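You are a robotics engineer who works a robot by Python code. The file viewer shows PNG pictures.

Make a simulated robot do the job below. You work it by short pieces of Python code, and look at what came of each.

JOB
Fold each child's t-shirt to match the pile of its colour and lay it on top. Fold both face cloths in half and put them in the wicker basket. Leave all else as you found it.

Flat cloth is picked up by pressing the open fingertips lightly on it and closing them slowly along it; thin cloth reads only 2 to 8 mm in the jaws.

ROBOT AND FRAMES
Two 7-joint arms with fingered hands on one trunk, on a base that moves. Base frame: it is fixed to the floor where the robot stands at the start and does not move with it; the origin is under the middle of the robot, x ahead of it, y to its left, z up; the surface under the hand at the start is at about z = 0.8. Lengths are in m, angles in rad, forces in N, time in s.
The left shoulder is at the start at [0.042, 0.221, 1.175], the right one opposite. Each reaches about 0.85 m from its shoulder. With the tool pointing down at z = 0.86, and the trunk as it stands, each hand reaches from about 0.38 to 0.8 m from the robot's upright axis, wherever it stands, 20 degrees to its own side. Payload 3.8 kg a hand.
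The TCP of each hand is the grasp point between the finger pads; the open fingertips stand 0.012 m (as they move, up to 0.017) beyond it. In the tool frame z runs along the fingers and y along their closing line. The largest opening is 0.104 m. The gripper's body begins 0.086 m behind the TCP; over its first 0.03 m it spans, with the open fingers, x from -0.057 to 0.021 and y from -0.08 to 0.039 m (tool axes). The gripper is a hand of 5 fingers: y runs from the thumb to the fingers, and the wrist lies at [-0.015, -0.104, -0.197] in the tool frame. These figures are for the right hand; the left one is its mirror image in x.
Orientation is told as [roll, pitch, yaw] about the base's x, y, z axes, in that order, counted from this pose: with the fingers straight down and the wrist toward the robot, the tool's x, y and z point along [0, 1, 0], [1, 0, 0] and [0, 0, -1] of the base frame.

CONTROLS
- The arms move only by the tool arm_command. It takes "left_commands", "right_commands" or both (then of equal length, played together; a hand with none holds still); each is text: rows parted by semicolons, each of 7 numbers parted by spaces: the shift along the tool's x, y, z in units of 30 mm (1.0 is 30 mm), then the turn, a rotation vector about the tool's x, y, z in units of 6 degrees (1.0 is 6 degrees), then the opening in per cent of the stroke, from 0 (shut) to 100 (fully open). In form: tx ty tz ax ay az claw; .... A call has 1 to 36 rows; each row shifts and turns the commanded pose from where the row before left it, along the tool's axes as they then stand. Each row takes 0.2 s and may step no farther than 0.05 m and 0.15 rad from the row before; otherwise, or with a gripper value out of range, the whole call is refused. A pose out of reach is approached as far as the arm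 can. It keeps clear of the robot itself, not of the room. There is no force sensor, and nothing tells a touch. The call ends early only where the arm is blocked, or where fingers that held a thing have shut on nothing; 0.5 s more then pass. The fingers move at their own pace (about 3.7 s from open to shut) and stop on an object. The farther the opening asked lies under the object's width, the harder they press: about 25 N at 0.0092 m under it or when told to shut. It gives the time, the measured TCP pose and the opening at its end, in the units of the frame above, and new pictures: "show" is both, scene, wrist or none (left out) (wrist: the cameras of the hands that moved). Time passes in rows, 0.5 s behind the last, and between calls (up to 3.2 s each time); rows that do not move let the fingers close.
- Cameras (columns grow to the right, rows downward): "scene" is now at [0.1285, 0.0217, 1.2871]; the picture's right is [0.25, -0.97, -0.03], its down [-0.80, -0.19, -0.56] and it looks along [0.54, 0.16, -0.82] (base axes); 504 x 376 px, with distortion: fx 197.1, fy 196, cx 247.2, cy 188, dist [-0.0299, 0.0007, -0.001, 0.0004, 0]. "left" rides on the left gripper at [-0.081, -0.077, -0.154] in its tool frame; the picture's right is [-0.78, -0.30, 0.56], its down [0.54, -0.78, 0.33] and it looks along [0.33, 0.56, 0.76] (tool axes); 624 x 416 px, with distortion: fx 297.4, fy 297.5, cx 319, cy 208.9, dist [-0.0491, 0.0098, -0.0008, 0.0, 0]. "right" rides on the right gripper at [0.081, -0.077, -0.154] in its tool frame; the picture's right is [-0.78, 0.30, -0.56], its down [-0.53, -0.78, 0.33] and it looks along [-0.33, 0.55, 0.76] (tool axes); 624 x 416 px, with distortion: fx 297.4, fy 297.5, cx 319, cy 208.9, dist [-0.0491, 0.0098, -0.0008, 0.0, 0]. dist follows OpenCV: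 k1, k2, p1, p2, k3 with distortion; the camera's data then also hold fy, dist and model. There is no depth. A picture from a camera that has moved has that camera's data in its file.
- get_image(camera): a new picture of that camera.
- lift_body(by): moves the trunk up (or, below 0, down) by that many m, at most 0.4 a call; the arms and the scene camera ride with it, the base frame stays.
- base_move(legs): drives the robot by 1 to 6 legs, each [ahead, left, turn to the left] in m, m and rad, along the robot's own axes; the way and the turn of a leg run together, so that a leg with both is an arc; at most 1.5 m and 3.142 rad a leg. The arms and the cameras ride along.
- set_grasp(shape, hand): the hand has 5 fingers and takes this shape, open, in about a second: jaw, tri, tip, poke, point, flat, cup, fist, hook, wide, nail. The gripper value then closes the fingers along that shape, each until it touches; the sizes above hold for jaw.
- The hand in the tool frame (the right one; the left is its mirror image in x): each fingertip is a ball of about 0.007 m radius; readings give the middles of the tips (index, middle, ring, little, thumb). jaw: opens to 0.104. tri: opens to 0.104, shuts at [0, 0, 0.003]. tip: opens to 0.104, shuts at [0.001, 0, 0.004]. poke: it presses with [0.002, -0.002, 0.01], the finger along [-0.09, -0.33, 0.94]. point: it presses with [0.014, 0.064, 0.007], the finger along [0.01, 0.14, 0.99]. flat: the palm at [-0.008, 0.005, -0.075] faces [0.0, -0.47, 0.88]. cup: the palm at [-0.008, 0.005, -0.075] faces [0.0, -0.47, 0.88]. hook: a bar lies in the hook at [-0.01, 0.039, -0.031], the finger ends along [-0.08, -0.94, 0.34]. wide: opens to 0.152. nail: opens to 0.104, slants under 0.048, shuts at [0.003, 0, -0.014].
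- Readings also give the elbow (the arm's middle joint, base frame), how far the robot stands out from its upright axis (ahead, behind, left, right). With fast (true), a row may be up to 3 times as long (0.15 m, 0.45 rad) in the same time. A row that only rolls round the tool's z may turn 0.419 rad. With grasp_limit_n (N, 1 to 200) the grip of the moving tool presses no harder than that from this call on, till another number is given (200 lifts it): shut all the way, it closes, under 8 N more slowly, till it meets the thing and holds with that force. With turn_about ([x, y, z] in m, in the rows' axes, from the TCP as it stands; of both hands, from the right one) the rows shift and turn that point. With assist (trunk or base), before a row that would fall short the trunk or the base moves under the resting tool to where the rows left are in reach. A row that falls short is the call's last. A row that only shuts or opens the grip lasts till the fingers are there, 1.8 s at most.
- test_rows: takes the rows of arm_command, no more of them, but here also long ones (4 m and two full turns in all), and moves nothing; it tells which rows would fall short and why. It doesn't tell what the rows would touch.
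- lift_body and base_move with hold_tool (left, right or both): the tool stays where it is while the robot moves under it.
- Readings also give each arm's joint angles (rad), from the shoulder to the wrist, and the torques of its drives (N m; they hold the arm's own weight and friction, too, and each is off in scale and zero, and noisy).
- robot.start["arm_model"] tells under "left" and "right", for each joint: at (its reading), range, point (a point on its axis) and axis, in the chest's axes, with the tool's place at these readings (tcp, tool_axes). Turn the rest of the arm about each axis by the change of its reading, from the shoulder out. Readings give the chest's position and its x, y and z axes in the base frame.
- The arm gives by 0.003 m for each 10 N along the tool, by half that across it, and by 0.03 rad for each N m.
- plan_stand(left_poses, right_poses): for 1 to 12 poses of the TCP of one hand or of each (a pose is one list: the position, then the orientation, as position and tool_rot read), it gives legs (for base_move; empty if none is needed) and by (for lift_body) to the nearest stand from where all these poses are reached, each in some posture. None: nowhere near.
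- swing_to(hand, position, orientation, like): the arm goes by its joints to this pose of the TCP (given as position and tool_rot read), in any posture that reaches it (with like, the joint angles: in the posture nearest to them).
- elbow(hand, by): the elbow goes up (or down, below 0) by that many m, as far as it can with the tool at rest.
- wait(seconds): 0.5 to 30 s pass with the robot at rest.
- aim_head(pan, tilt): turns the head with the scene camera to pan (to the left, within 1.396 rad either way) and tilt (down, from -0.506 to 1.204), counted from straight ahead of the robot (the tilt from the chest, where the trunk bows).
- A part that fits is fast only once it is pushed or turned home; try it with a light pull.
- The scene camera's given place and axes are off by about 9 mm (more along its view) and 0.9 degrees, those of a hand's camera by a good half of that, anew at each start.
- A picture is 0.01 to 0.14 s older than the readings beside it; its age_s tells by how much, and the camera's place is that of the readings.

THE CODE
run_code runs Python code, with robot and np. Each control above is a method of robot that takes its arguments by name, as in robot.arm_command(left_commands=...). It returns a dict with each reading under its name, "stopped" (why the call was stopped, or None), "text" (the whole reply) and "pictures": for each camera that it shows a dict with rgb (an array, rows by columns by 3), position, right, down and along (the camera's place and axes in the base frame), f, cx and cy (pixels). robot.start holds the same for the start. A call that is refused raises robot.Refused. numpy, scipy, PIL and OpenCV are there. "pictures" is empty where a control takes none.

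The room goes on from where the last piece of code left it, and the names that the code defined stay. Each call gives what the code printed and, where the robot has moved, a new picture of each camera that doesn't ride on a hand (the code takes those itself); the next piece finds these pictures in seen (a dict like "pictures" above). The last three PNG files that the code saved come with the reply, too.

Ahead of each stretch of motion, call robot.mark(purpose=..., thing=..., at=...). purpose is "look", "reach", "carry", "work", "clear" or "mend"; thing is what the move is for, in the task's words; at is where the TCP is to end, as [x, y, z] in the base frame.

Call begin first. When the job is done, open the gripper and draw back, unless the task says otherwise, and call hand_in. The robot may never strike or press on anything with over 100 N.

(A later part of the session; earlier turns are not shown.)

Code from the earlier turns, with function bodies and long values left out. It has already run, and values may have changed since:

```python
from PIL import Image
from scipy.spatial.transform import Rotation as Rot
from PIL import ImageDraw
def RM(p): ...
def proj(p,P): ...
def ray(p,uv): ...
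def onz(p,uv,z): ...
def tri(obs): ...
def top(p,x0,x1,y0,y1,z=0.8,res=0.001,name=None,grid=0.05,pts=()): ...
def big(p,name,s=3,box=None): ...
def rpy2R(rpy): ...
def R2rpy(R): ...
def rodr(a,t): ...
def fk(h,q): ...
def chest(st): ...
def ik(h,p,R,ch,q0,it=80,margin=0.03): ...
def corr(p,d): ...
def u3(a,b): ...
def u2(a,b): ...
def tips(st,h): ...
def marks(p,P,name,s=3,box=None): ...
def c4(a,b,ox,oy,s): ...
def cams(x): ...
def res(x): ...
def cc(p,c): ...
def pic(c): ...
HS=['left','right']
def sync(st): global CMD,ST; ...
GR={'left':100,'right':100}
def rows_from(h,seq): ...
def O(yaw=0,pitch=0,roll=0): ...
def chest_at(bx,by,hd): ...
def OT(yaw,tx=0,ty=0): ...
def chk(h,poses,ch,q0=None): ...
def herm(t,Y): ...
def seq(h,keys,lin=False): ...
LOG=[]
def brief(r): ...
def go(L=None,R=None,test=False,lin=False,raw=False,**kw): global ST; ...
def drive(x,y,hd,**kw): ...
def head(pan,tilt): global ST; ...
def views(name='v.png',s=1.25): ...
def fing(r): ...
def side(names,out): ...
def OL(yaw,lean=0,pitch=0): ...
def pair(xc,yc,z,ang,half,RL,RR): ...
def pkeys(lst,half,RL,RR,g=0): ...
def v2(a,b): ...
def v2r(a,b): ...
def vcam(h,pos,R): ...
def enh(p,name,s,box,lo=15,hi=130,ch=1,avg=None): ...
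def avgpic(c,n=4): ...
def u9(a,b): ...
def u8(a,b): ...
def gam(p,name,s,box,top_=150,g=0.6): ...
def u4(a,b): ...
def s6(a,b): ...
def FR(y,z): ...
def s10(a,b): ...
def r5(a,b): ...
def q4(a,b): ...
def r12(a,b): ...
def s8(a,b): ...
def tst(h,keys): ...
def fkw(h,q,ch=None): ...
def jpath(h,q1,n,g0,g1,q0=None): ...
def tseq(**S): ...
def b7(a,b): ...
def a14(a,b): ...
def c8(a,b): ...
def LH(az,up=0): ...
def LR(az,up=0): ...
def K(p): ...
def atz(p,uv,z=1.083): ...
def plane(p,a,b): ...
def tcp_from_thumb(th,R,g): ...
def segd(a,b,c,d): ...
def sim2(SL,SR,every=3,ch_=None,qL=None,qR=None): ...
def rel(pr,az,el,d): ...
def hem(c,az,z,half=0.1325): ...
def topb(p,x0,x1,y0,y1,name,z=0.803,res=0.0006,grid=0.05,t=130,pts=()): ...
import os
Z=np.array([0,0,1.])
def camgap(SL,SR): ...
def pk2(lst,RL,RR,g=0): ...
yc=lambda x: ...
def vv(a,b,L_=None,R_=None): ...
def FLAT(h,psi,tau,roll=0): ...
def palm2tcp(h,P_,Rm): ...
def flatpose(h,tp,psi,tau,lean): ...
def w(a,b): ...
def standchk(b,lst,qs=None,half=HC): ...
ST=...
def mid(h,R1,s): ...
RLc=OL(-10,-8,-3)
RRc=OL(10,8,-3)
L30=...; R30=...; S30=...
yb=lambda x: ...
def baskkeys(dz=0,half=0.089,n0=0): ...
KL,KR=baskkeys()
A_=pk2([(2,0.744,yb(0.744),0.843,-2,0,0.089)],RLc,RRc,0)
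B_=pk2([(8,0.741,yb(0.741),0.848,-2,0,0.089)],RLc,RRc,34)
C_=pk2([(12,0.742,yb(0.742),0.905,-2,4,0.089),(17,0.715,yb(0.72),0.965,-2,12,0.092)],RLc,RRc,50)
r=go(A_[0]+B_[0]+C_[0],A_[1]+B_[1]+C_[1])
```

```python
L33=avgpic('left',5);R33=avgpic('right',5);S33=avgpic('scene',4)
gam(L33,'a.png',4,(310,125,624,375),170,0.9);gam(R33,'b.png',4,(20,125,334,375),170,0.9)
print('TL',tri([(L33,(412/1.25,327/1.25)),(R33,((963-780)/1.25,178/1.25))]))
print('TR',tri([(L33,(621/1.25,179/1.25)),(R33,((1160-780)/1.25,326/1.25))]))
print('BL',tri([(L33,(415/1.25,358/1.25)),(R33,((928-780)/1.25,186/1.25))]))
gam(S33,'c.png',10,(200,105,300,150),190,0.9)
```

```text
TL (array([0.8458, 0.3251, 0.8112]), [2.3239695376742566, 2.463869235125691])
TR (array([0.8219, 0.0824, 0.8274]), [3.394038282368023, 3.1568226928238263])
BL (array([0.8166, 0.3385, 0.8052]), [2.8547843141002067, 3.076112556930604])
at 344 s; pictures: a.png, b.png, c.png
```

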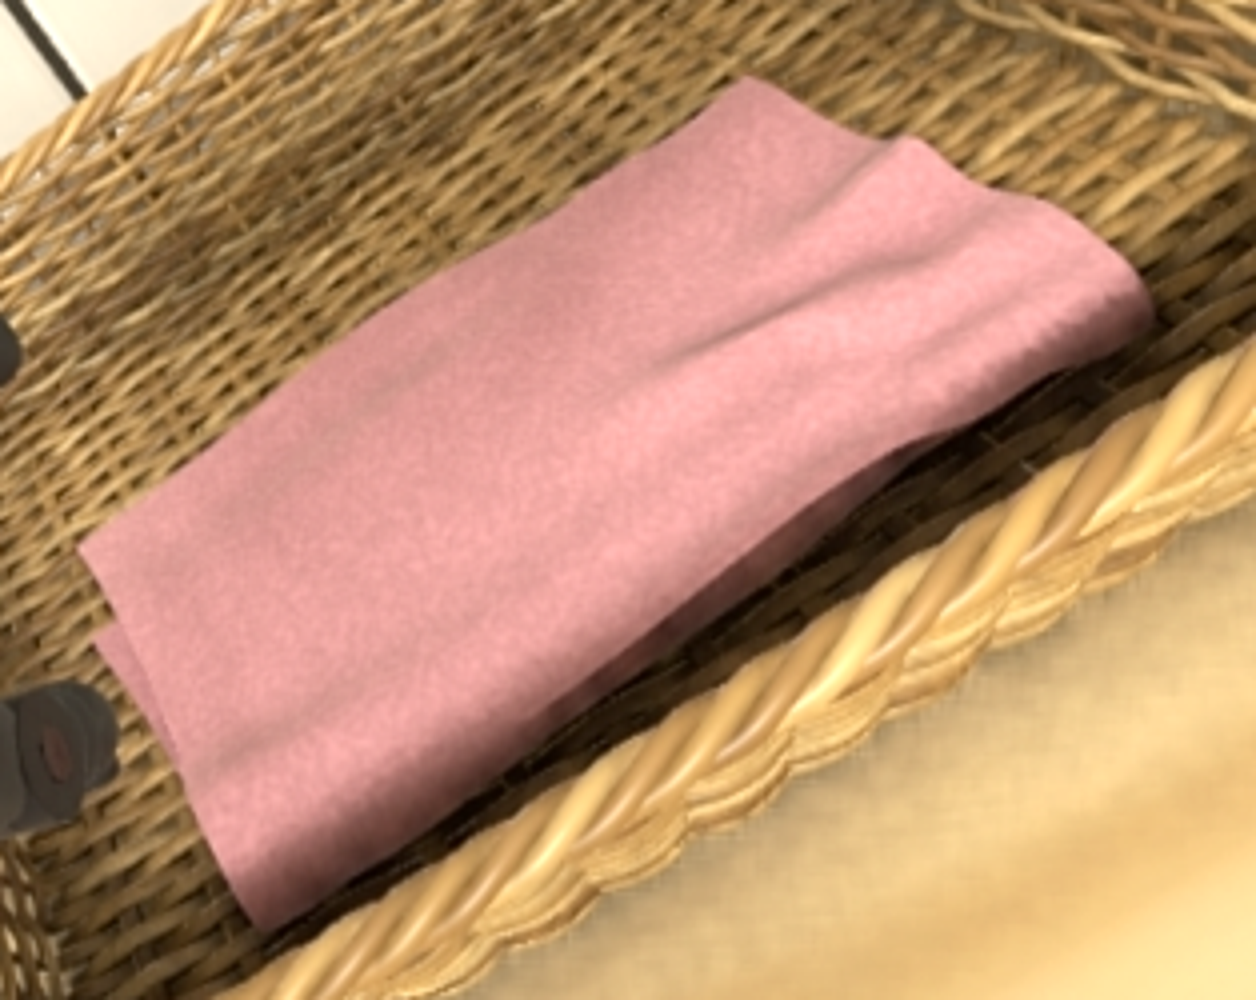

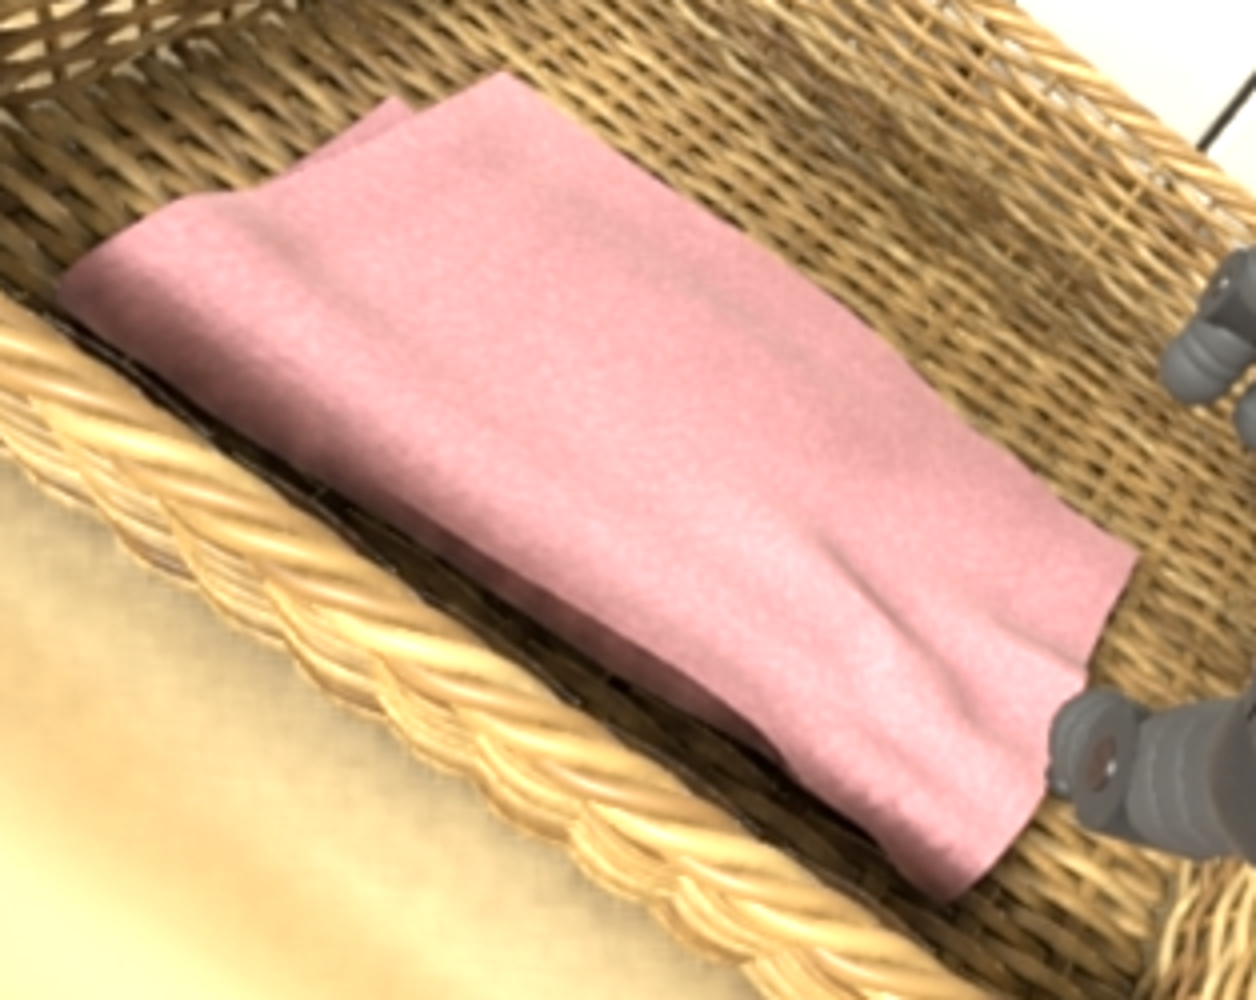

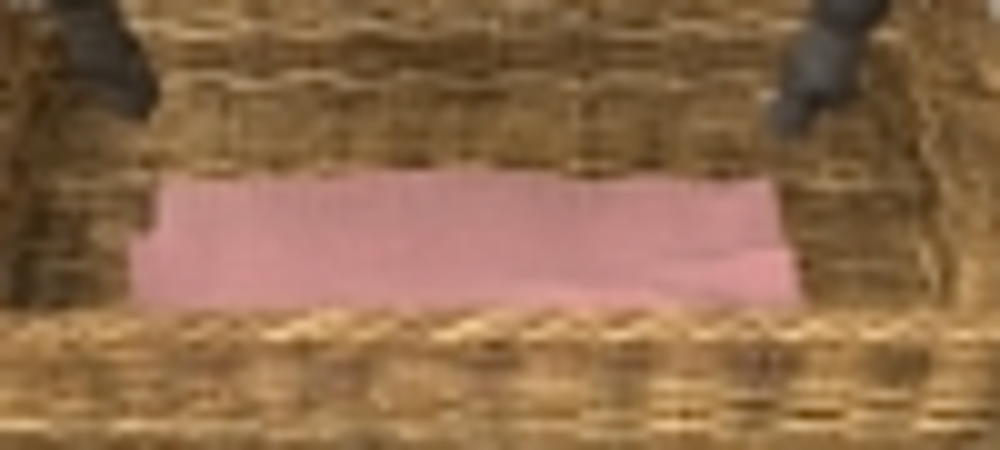

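```python
from scipy.ndimage import gaussian_filter
outs=[]
for nm,p_ in (('a',L33),('b',R33)):
    im=top(p_,0.68,0.87,0.04,0.37,z=0.818,res=0.0004).astype(np.float32)
    g=gaussian_filter(im[...,0],3);m=(im[...,2]/np.maximum(im[...,1],1))>0.9
    lo,hi=np.percentile(g[m],[12,99.5]);o=np.clip((g-lo)/(hi-lo),0,1)*255*m
    I=Image.fromarray(o.astype(np.uint8)).convert('RGB');D=ImageDraw.Draw(I)
    for x in (0.70,0.75,0.80,0.85):D.line([(0,(0.87-x)/0.0004),(30,(0.87-x)/0.0004)],fill=(255,255,0));D.text((32,(0.87-x)/0.0004-5),'%.2f'%x,fill=(255,255,0))
    for y in (0.1,0.15,0.2,0.25,0.3):D.text(((0.37-y)/0.0004,2),'|%.2f'%y,fill=(255,255,0))
    I.save(nm+'.png')
side(['a.png','b.png'],'c.png');os.remove('a.png');os.remove('b.png')
print('TL',tri([(L33,(310+78/4,125+546/4)),(R33,(20+507/4,125+71/4)),(S33,(200+160/10-.5,105+180/10-.5))]))
print('TR',tri([(L33,(310+745/4,125+74/4)),(R33,(20+1141/4,125+554/4)),(S33,(200+772/10-.5,105+180/10-.5))]))
print('BL',tri([(L33,(310+92/4,125+637/4)),(R33,(20+393/4,125+95/4)),(S33,(200+130/10-.5,105+240/10-.5))]))
```

```text
TL (array([0.8477, 0.3263, 0.8101]), [2.722125957662979, 2.094052488769018, 0.5201502052826884])
TR (array([0.8261, 0.0797, 0.8207]), [2.280596958152459, 3.227686466012324, 0.6817311435946047])
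BL (array([0.8163, 0.3374, 0.8066]), [2.4852427777594146, 2.468594485540652, 0.2950843782345275])
at 344 s; pictures: c.png
```

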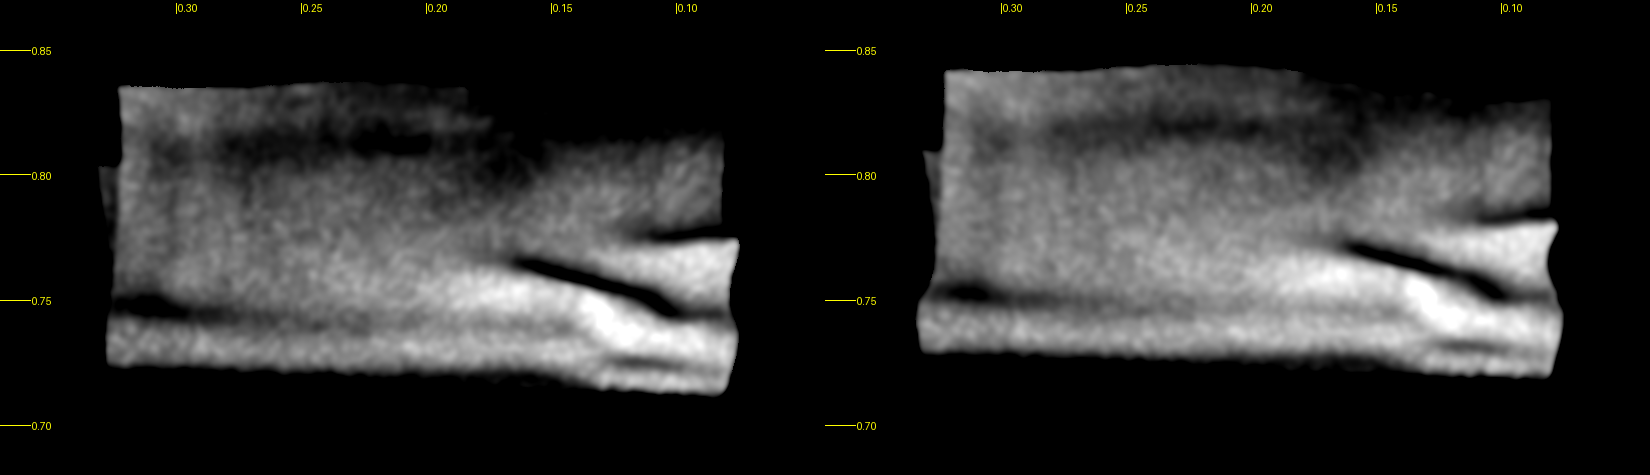

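```python
rf=[r_ for r_ in LOG if abs(r_['time']-302.4)<0.2][0];FT={h:np.array(rf[h+'_fingertips']) for h in HS};print(FT)
def fpose(h,tp,pit):
    Rm=OL(-16,0,pit) if h=='left' else OL(12,0,pit)
    return np.array(tp)-Rm@FT[h][1],Rm
FL=[(9,*fpose('left',[0.842,0.272,0.85],2),100),(13,*fpose('left',[0.842,0.272,0.8155],3),100)]
FRr=[(9,*fpose('right',[0.829,0.13,0.85],2),100),(13,*fpose('right',[0.829,0.13,0.8155],3),100)]
print(camgap(seq('left',FL),seq('right',FRr)))
for h,k in (('left',FL[-1]),('right',FRr[-1])):
    print(h,np.round(k[1]+FT[h]@k[2].T,3).tolist(),'heel',np.round(k[1]+np.array([[0,-0.052,-0.1],[0,-0.052,-0.129],[0,-0.104,-0.197]])@k[2].T,3).tolist())
go(FL,FRr,test=True)
```

```text
{'left': array([[-0.0123,  0.0956, -0.0255],
       [ 0.0098,  0.1061, -0.019 ],
       [ 0.0334,  0.0979, -0.0244],
       [ 0.054 ,  0.0763, -0.0362],
       [-0.0396,  0.057 , -0.0472]]), 'right': array([[ 0.0122,  0.0961, -0.0239],
       [-0.011 ,  0.1058, -0.019 ],
       [-0.0333,  0.0967, -0.0244],
       [-0.055 ,  0.0752, -0.0348],
       [ 0.0399,  0.0575, -0.047 ]])}
[0.09 0.09 0.08 0.08 0.07 0.07 0.06 0.06 0.05 0.05 0.05 0.05 0.05]
left [[0.826, 0.254, 0.823], [0.842, 0.272, 0.816], [0.841, 0.297, 0.821], [0.826, 0.322, 0.834], [0.783, 0.238, 0.846]] heel [[0.692, 0.305, 0.905], [0.693, 0.305, 0.934], [0.647, 0.318, 1.004]]
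right [[0.815, 0.151, 0.821], [0.829, 0.13, 0.816], [0.825, 0.106, 0.821], [0.809, 0.081, 0.833], [0.773, 0.17, 0.846]] heel [[0.677, 0.109, 0.905], [0.678, 0.109, 0.934], [0.631, 0.099, 1.004]]
in reach
at 344 s; pictures: scene
```

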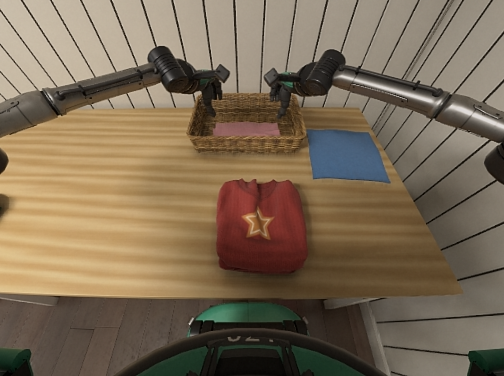

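```python
def fpose(h,tp,pit):
    Rm=OL(-20,-3,pit) if h=='left' else OL(16,3,pit)
    return np.array(tp)-Rm@FT[h][1],Rm
def fk_(n,xl,xr,z,pit): return (n,*fpose('left',[xl,0.28,z],pit),100),(n,*fpose('right',[xr,0.124,z],pit),100)
ks=[fk_(9,0.842,0.829,0.845,0),fk_(13,0.842,0.829,0.815,0)]
FL=[k[0] for k in ks];FRr=[k[1] for k in ks]
print(camgap(seq('left',FL),seq('right',FRr)))
for h,k in (('left',FL[-1]),('right',FRr[-1])):
    print(h,np.round(k[1]+FT[h]@k[2].T,3).tolist(),'heel',np.round(k[1]+np.array([[0,-0.052,-0.1],[0,-0.104,-0.197]])@k[2].T,3).tolist())
if go(FL,FRr,test=True):
    robot.mark(purpose='mend',thing="pink face cloth (even up the two halves)",at=[float(x) for x in FL[-1][1]])
    for h in HS: ST=robot.set_grasp(shape='flat',hand=h)
    GR['left']=GR['right']=100
    r=go(FL,FRr)
    if r: print(tips(ST,'left'),tips(ST,'right'));fing(r);L34,R34=views()
```

```text
[0.1  0.1  0.1  0.1  0.11 0.11 0.11 0.11 0.11 0.11 0.11 0.11 0.11]
left [[0.825, 0.263, 0.823], [0.842, 0.28, 0.815], [0.842, 0.305, 0.819], [0.829, 0.333, 0.83], [0.779, 0.252, 0.846]] heel [[0.692, 0.329, 0.896], [0.644, 0.351, 0.993]]
right [[0.813, 0.143, 0.821], [0.829, 0.124, 0.815], [0.826, 0.1, 0.819], [0.812, 0.073, 0.828], [0.769, 0.158, 0.846]] heel [[0.675, 0.087, 0.896], [0.627, 0.068, 0.993]]
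in reach
t 349.3 stopped: None chest z 1.1816
  left [0.7358 0.3049 0.7996] err mm [-2.8 -1.3  3.1] rot err [-0.    -0.005  0.002] gap 0.0 tipz [0.8146 0.8113 0.8153 0.8408] elbow [0.3531, 0.4829, 1.0889]
  right [0.7222 0.1051 0.8016] err mm [-1.8 -1.3  5. ] rot err [ 0.004 -0.018 -0.   ] gap 0.0 tipz [0.8222 0.8175 0.8196 0.8451] elbow [0.3319, -0.063, 1.0899]
[[0.8199 0.2623 0.8216]
 [0.8387 0.2796 0.8183]
 [0.8386 0.3039 0.8223]
 [0.825  0.3329 0.8342]
 [0.7773 0.25   0.8478]] [[0.8105 0.1418 0.8292]
 [0.8275 0.1236 0.8245]
 [0.8251 0.0988 0.8266]
 [0.8097 0.0712 0.836 ]
 [0.7661 0.1579 0.8521]]
[[-0.0125, 0.0937, -0.0209], [0.0103, 0.1055, -0.0187], [0.0328, 0.0971, -0.0239], [0.0548, 0.0745, -0.0371], [-0.0399, 0.0579, -0.0459]]
[[0.0123, 0.0955, -0.0253], [-0.0101, 0.1067, -0.0215], [-0.0332, 0.0976, -0.025], [-0.0549, 0.0754, -0.0359], [0.0411, 0.0576, -0.0474]]
[23.89, 0.83, 4.04, 0.71, -0.04, 1.17, 0.0]
[16.85, -0.21, 4.87, 0.11, 0.04, 0.13, 0.05]
at 350 s; pictures: scene, v.png
```

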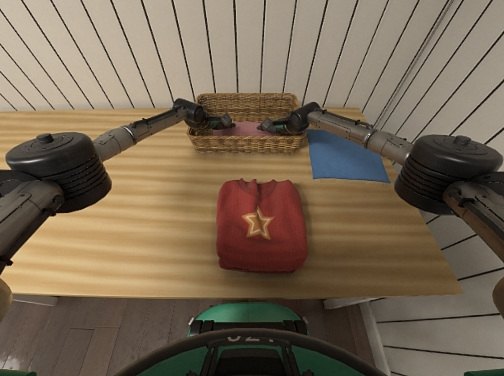

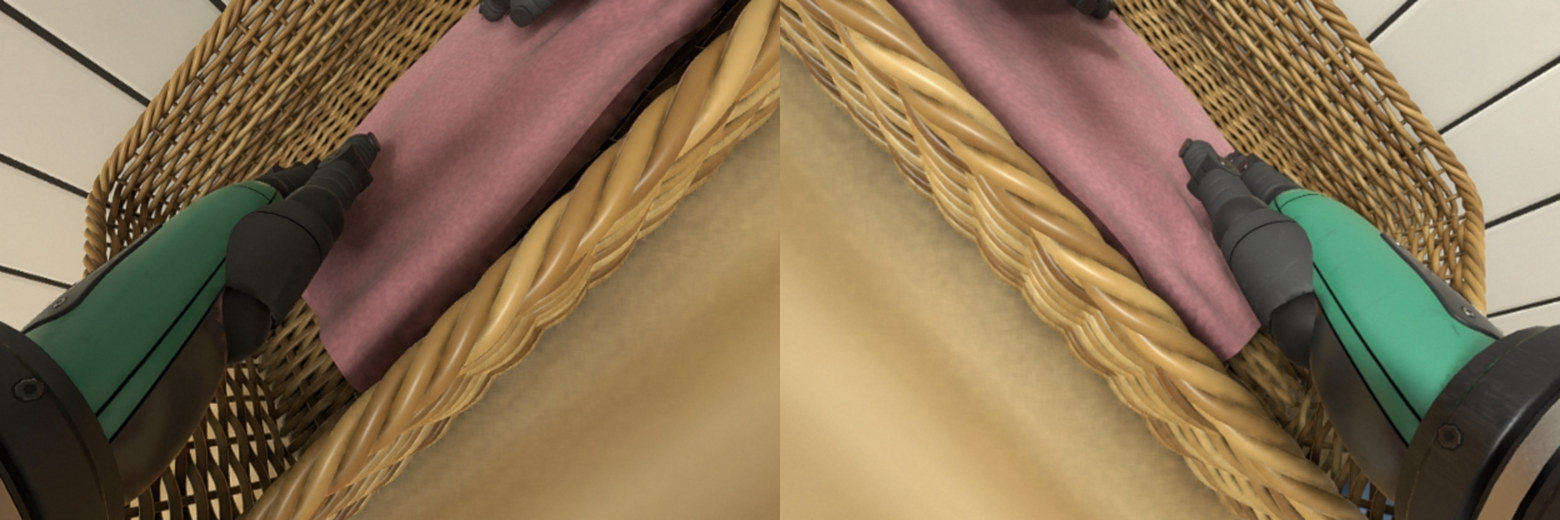

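```python
def fkk(n,xl,xr,zl,zr,pit): return (n,*fpose('left',[xl,0.28,zl],pit),100),(n,*fpose('right',[xr,0.124,zr],pit),100)
ks=[fkk(2,0.842,0.829,0.809,0.8175,2),fkk(10,0.816,0.803,0.809,0.8175,6),fkk(13,0.815,0.802,0.84,0.845,7),fkk(19,0.815,0.802,0.95,0.95,7)]
FL=[k[0] for k in ks];FRr=[k[1] for k in ks]
SL,SR=seq('left',FL),seq('right',FRr)
print(np.round(FL[0][1]+np.array([0,-0.052,-0.1])@FL[0][2].T,3))
r=go(SL,SR,raw=True)
if r:
    S35=avgpic('scene',2);L35,R35=views()
    topb(L35,0.66,0.95,0.0,0.42,'a.png',z=0.815,t=200);topb(R35,0.66,0.95,0.0,0.42,'b.png',z=0.815,t=200);side(['a.png','b.png'],'c.png');os.remove('a.png');os.remove('b.png')
```

```text
[0.694 0.328 0.896]
t 353.8 stopped: None chest z 1.1811
  left [0.7075 0.3059 0.9471] err mm [-2.9 -1.4  2.5] rot err [ 0.006 -0.005  0.006] gap 0.0 tipz [0.951  0.9468 0.9508 0.9805] elbow [0.3579, 0.526, 1.169]
  right [0.6926 0.1035 0.9473] err mm [-3.1 -1.8  2.7] rot err [ 0.003 -0.004 -0.003] gap 0.0958 tipz [0.9549 0.9457 0.9509 0.9828] elbow [0.333, -0.1019, 1.1661]
at 354 s; pictures: scene, v.png, c.png
```

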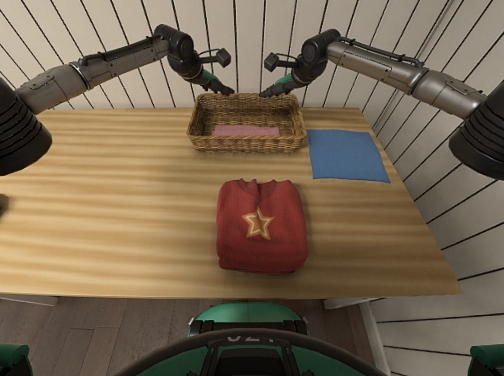

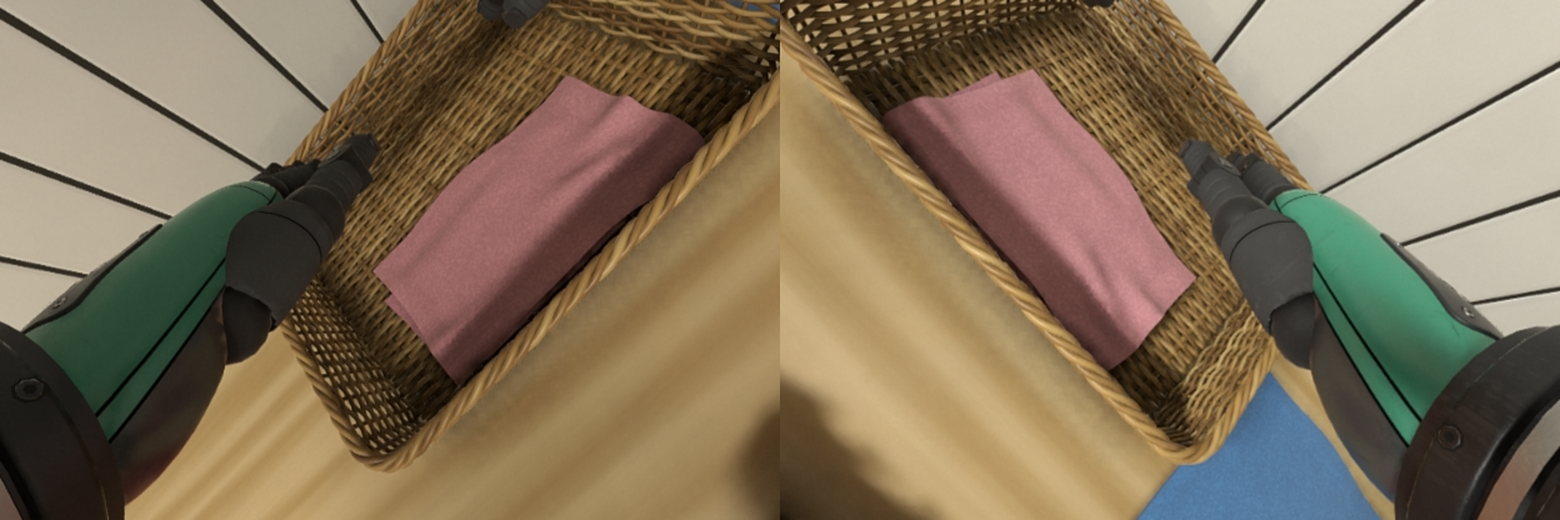

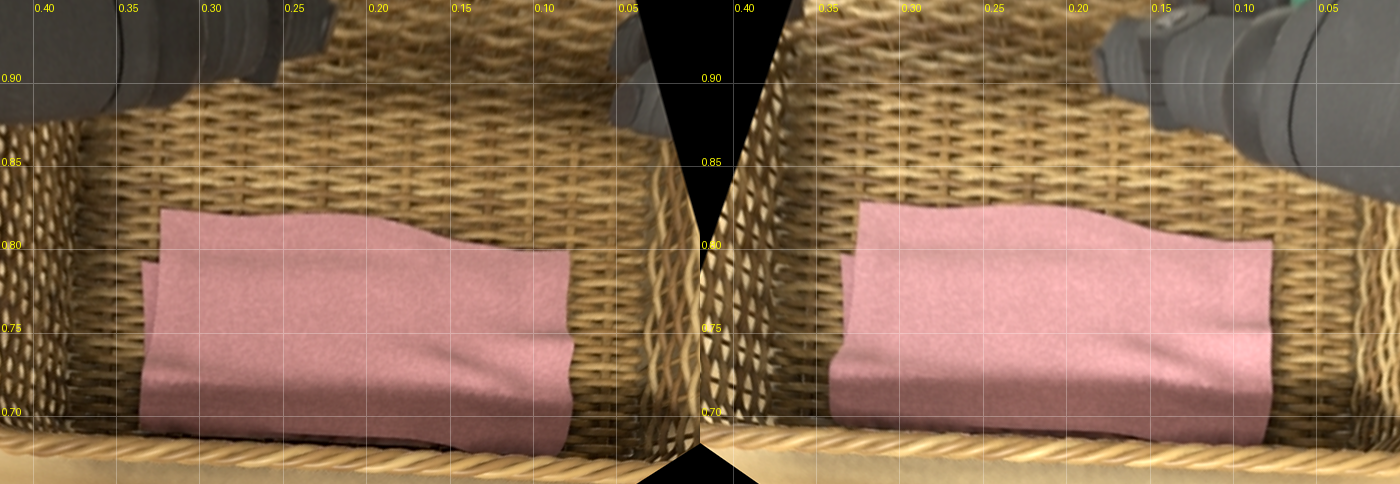

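```python
ch=chest(ST);print(ST['robot x, y, heading'],ST['chest position'])
def maxx(h,y,yw,ln,pit,c):
    q=np.array(ST[h+'_joint angles']);best=None
    for x in np.arange(0.72,0.85,0.004):
        Rm=Rot.from_euler('y',-pit,degrees=True).as_matrix()@(OL(-yw,-ln) if h=='left' else OL(yw,ln))
        q,e,PP=ik(h,[x,y,0.82],Rm,c,q,it=120)
        if e>1e-3 or q[3]<0.25:break
        best=x
    return round(best,3)
for b in (None,(0.035,0.23,-2),(0.035,0.25,-6)):
    c=ch if b is None else chest_at(*b)
    for yw,ln,pit in ((10,8,0),(10,8,4),(10,8,8),(0,14,4),(20,4,4)):
        print(b,yw,ln,pit,maxx('left',0.29,yw,ln,pit,c),maxx('right',0.115,yw,ln,pit,c))
a,b=pair(0.80,0.205,0.82,-4,0.088,OL(-10,-8),OL(10,8))
def rpy(Rm): return [float(x) for x in Rot.from_matrix(Rm@O(0).T).as_euler('xyz')]
print(robot.plan_stand(left_poses=[[*map(float,a[0]),*rpy(a[1])]],right_poses=[[*map(float,b[0]),*rpy(b[1])]])['text'][:400])
print(robot.test_rows(left_commands=rows_from('left',[(a[0],a[1],50)]),right_commands=rows_from('right',[(b[0],b[1],50)]))['text'][:700])
```

```text
[0.0231, 0.2283, -0.034] [0.0284, 0.229, 1.1811]
None 10 8 0 0.76 0.752
None 10 8 4 0.772 0.764
None 10 8 8 0.784 0.776
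None 0 14 4 0.78 0.772
None 20 4 4 0.768 0.76
(0.035, 0.23, -2) 10 8 0 0.768 0.76
(0.035, 0.23, -2) 10 8 4 0.78 0.772
(0.035, 0.23, -2) 10 8 8 0.792 0.78
(0.035, 0.23, -2) 0 14 4 0.788 0.78
(0.035, 0.23, -2) 20 4 4 0.776 0.764
(0.035, 0.25, -6) 10 8 0 0.78 0.744
(0.035, 0.25, -6) 10 8 4 0.792 0.756
(0.035, 0.25, -6) 10 8 8 0.804 0.768
(0.035, 0.25, -6) 0 14 4 0.8 0.764
(0.035, 0.25, -6) 20 4 4 0.788 0.752
legs: [[0.075, 0.0, 0.0]]
by: -0.1
left hand would fall short: row 1 (row 1: the arm is stretched; short by 0.064 m and 0.087 rad; the last pose is in reach with the trunk moved by -0.2 m; with assist the robot looks for a place from which the rows are in reach)
right hand would fall short: row 1 (row 1: the arm is stretched; short by 0.049 m and 0.07 rad; the last pose is in reach with the trunk moved by -0.15 m; with assist the robot looks for a place from which the rows are in reach)
left fingertips at the last pose, as now bent (base frame): [[0.893, 0.261, 0.845], [0.909, 0.279, 0.841], [0.906, 0.303, 0.842], [0.89, 0.331, 0.852], [0.851, 0.246, 0.875]]
right fingertips at the last pose, as now bent (base frame): [[0.886
at 354 s; pictures: scene
```

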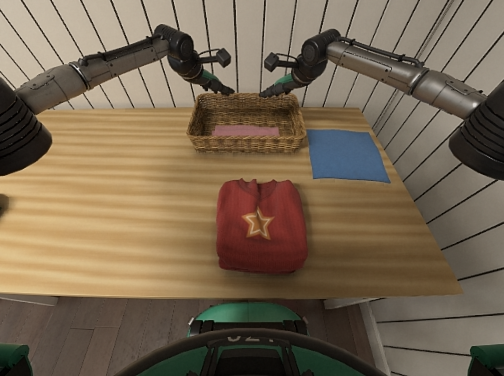

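```python
def PP_(h,ln,pit,yw=0): return Rot.from_euler('z',-3,degrees=True).as_matrix()@Rot.from_euler('y',-pit,degrees=True).as_matrix()@(OL(-yw,-ln) if h=='left' else OL(yw,ln))
TJ={'left':np.array([[-0.006,0.026,0.004],[0.011,0.026,0.004],[0.027,0.027,0],[0.042,0.029,-0.013],[0,-0.027,0.003]])};TJ['right']=TJ['left']*[-1,1,1]
pa=np.array([0.793,0.284,0.8235]);pb=np.array([0.7725,0.118,0.826]);RA=PP_('left',19,8);RB=PP_('right',14,4)
print(np.round(pa+TJ['left']@RA.T-[0,0,0.007],4),np.round(pb+TJ['right']@RB.T-[0,0,0.007],4),sep='\n')
sync(ST)
KL=[(8,pa+[-0.006,0,0.04],RA,50),(11,pa+[0,0,0.01],None,38),(13,pa,None,36)];KR=[(8,pb+[-0.004,0,0.04],RB,50),(11,pb+[0,0,0.01],None,38),(13,pb,None,36)]
print(camgap(seq('left',KL),seq('right',KR)))
go(KL,KR,test=True)
```

```text
[[0.8186 0.2757 0.8183]
 [0.8202 0.2917 0.8128]
 [0.8223 0.308  0.8116]
 [0.8242 0.3264 0.8192]
 [0.7666 0.2844 0.8099]]
[[0.7989 0.1234 0.8184]
 [0.7983 0.1069 0.8143]
 [0.7985 0.0904 0.8144]
 [0.7989 0.0727 0.8235]
 [0.7458 0.1201 0.8142]]
[0.1 0.1 0.1 0.1 0.1 0.1 0.1 0.1 0.1 0.1 0.1 0.1 0.1]
left hand would fall short: row 12 (row 12: the arm is stretched; short by 0.007 m and 0.0 rad; the last pose is in reach with the trunk moved by -0.1 m; with assist the robot looks for a place from which the rows are in reach)
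left fingertips at the last pose, as now bent (base frame): [[0.882, 0.274, 0.86], [0.896, 0.294, 0.853], [0.889, 0.316, 0.848], [0.868, 0.343, 0.85], [0.839, 0.258, 0.888]]
right fingertips at the last pose, as now bent (base frame): [[0.866, 0.12, 0.86], [0.876, 0.099, 0.849], [0.866, 0.076, 0.848], [0.842, 0.053, 0.853], [0.826, 0.145, 0.885]]
at 354 s; pictures: scene
```

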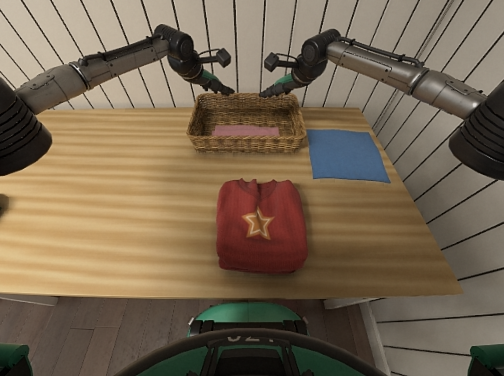

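```python
for ln,pit,yw,x in ((19,10,0,0.793),(22,10,0,0.792),(22,9,-6,0.792),(22,9,-12,0.792),(24,10,-8,0.793),(19,8,-10,0.791)):
    RA=PP_('left',ln,pit,yw);p_=np.array([x,0.284,0.8235])
    t=robot.test_rows(left_commands=rows_from('left',[(p_+[-0.006,0,0.04],RA,40),(p_,RA,40),(p_-0.004*Z,RA,40)]))['text'].split('\n')[0][:110]
    W=p_+TJ['left']@RA.T-[0,0,0.007]
    print(ln,pit,yw,x,np.round(W[[1,2,4]],4).tolist(),t)
```

```text
19 10 0 0.793 [[0.8203, 0.2917, 0.8138], [0.8224, 0.308, 0.8125], [0.7669, 0.2844, 0.809]] every row is in reach
22 10 0 0.792 [[0.8194, 0.2913, 0.8133], [0.8216, 0.3075, 0.8112], [0.7659, 0.2842, 0.8091]] left hand would fall short: row 3 (row 3: the arm is stretched; short by 0.005 m and 0.0 rad; the last pose is
22 9 -6 0.792 [[0.8184, 0.294, 0.8127], [0.8189, 0.3103, 0.8103], [0.7659, 0.2814, 0.8096]] every row is in reach
22 9 -12 0.792 [[0.8173, 0.2966, 0.8125], [0.8161, 0.3129, 0.8098], [0.7663, 0.2786, 0.8097]] every row is in reach
24 10 -8 0.793 [[0.8192, 0.2946, 0.8128], [0.8193, 0.3108, 0.8097], [0.7671, 0.2804, 0.8092]] every row is in reach
19 8 -10 0.791 [[0.8165, 0.2962, 0.8126], [0.8157, 0.3126, 0.8109], [0.765, 0.2797, 0.81]] every row is in reach
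at 354 s; pictures: scene
```

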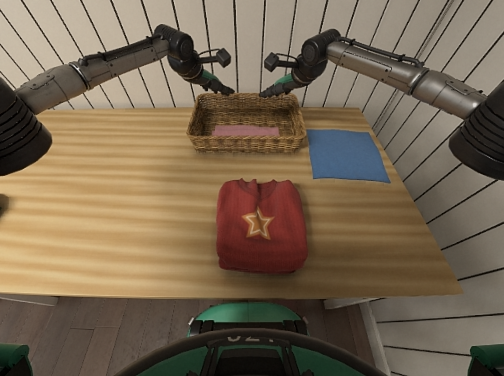

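```python
RA=PP_('left',20,8,-10);pa=np.array([0.791,0.286,0.823])
KL=[(8,pa+[-0.008,0,0.04],RA,50),(11,pa+[-0.002,0,0.01],None,38),(13,pa,None,36)];KR=[(8,pb+[-0.004,0,0.04],RB,50),(11,pb+[0,0,0.01],None,38),(13,pb,None,36)]
print(camgap(seq('left',KL),seq('right',KR)))
if go(KL,KR,test=True):
    robot.mark(purpose='mend',thing="pink face cloth (take the top edge to refold)",at=[float(x) for x in pa])
    for h in HS: ST=robot.set_grasp(shape='jaw',hand=h)
    r=go(KL,KR)
    if r: print(np.round(tips(ST,'left'),4),np.round(tips(ST,'right'),4));fing(r);L36,R36=views()
```

```text
[0.1  0.1  0.1  0.1  0.09 0.09 0.09 0.09 0.09 0.09 0.09 0.09 0.09]
in reach
t 358.8 stopped: None chest z 1.1815
  left [0.7888 0.2849 0.8276] err mm [-2.2 -1.1  4.6] rot err [-0.011  0.001 -0.006] gap 0.0562 tipz [0.8279 0.8158 0.8139 0.8152] elbow [0.354, 0.452, 1.0871]
  right [0.7731 0.119  0.8313] err mm [0.6 1.  5.3] rot err [-0.001 -0.003  0.007] gap 0.0311 tipz [0.8238 0.8205 0.8198 0.8232] elbow [0.3421, -0.0041, 1.0939]
[[0.846  0.285  0.8349]
 [0.8159 0.2966 0.8228]
 [0.8137 0.3134 0.8209]
 [0.8254 0.3333 0.8279]
 [0.7606 0.2786 0.8222]] [[0.7926 0.124  0.8308]
 [0.7957 0.1084 0.8275]
 [0.7945 0.0921 0.8268]
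 [0.7944 0.0738 0.8347]
 [0.7609 0.1202 0.8302]]
[[-0.0061, 0.0573, 0.0029], [0.011, 0.0274, 0.0048], [0.0274, 0.0269, 0.0002], [0.0425, 0.0417, -0.0114], [-0.0021, -0.0292, 0.0025]]
[[0.0052, 0.0192, 0.0033], [-0.0106, 0.0227, 0.003], [-0.0266, 0.0222, -0.0003], [-0.0425, 0.0235, -0.0123], [0.0006, -0.0123, 0.0004]]
[19.25, 0.39, 2.5, 0.35, -0.1, 0.38, -0.28]
[13.98, -1.1, 2.02, 0.14, 0.14, -0.71, 0.01]
at 359 s; pictures: scene, v.png
```

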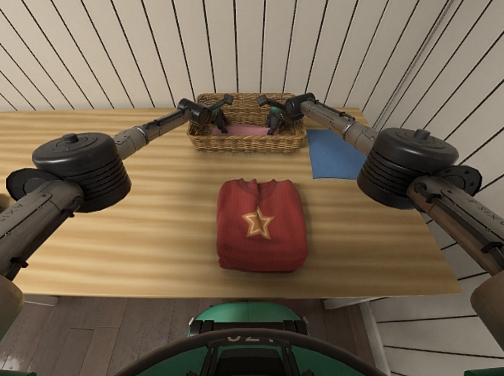

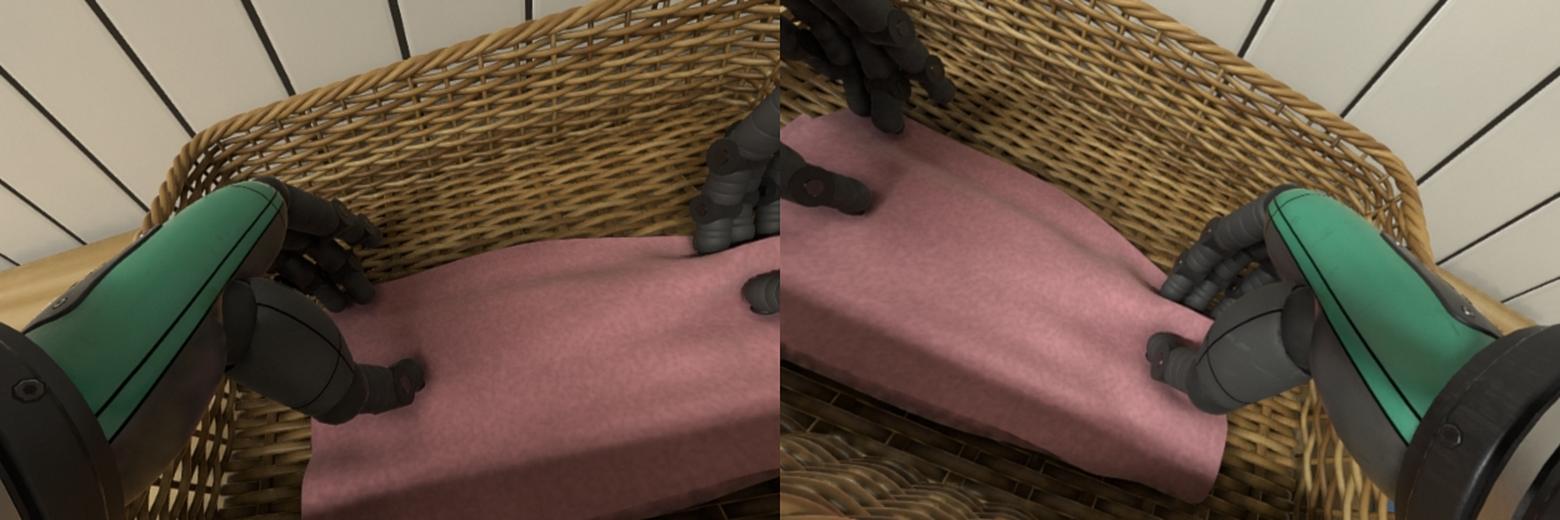

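```python
RA2=PP_('left',16,3,-4);RB2=PP_('right',12,1,0)
r=go([(1,pa+0.0015*Z,None,36),(11,pa+[-0.018,-0.002,0.0005],RA2,0),(14,None,None,0)],[(1,pb+0.002*Z,None,32),(11,pb+[-0.008,0,0.001],RB2,0),(14,None,None,0)],lin=True)
if r: print(np.round(tips(ST,'left'),4),np.round(tips(ST,'right'),4));fing(r);L36,R36=views()
```

```text
t 363.4 stopped: None chest z 1.1811
  left [0.7723 0.2833 0.8259] err mm [-0.7 -0.7  2.4] rot err [-0.005  0.001 -0.006] gap 0.0037 tipz [0.817  0.8138 0.8102 0.8227] elbow [0.356, 0.4491, 1.0928]
  right [0.7658 0.1189 0.8318] err mm [1.3 0.9 4.8] rot err [-0.004 -0.006  0.008] gap 0.0129 tipz [0.8229 0.8197 0.8199 0.8252] elbow [0.3431, -0.0012, 1.0981]
[[0.785  0.2778 0.824 ]
 [0.7799 0.2937 0.8208]
 [0.7781 0.3091 0.8172]
 [0.7783 0.3287 0.8265]
 [0.778  0.2824 0.8297]] [[0.7794 0.1249 0.8299]
 [0.7791 0.1095 0.8267]
 [0.774  0.092  0.8269]
 [0.7749 0.0739 0.8359]
 [0.761  0.1211 0.8322]]
[[-0.0047, 0.0125, 0.004], [0.0114, 0.0075, 0.0023], [0.0272, 0.0057, 0.0013], [0.0434, 0.0066, -0.0131], [-0.0019, 0.0059, -0.0031]]
[[0.006, 0.0133, 0.0035], [-0.0097, 0.0136, 0.0035], [-0.027, 0.0093, -0.0004], [-0.0428, 0.0112, -0.0129], [0.0021, -0.0049, -0.0001]]
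[20.8, 0.67, 2.62, 0.37, -0.01, 0.34, -0.04]
[14.71, -0.45, 2.36, -0.81, 0.01, -0.58, -0.09]
at 363 s; pictures: scene, v.png
```

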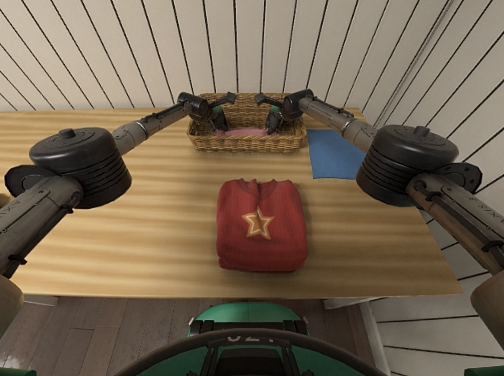

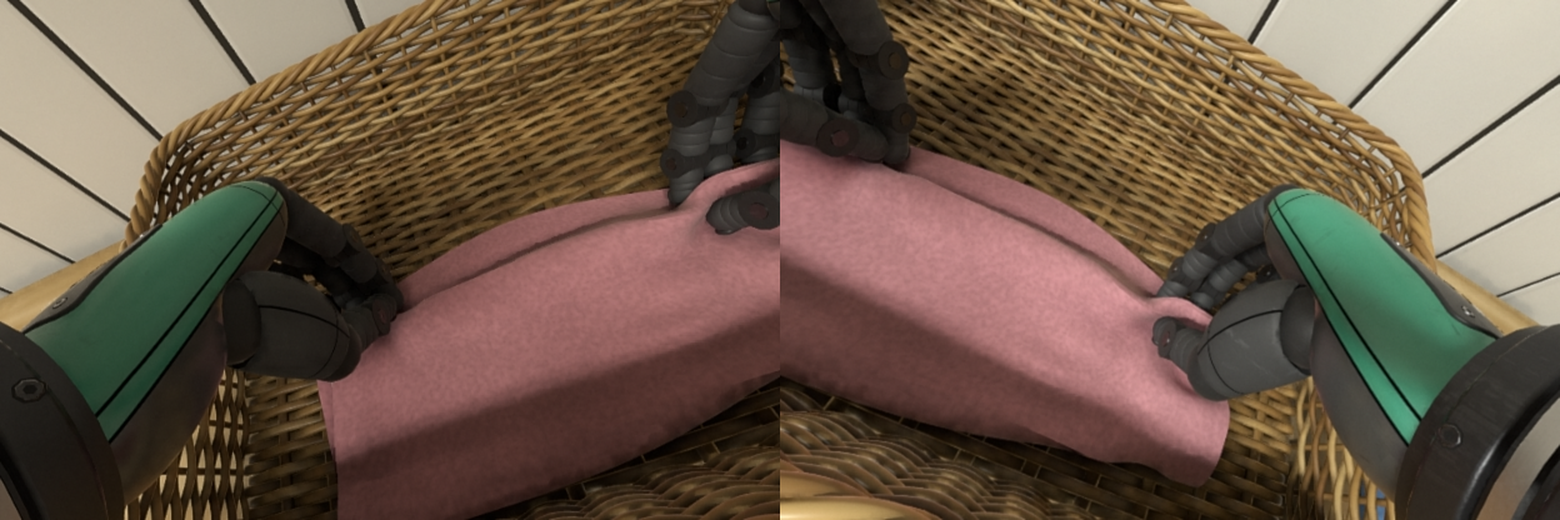

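```python
L36=avgpic('left',3);R36=avgpic('right',3)
topb(L36,0.66,0.86,0.04,0.40,'a.png',z=0.818,t=170,res=0.0004);topb(R36,0.66,0.86,0.04,0.40,'b.png',z=0.818,t=170,res=0.0004);side(['a.png','b.png'],'c.png')
gam(L36,'a.png',3,(230,100,624,416),150,0.8);gam(R36,'b.png',3,(0,80,400,416),150,0.8)
```

```text
at 363 s; pictures: c.png, a.png, b.png
```

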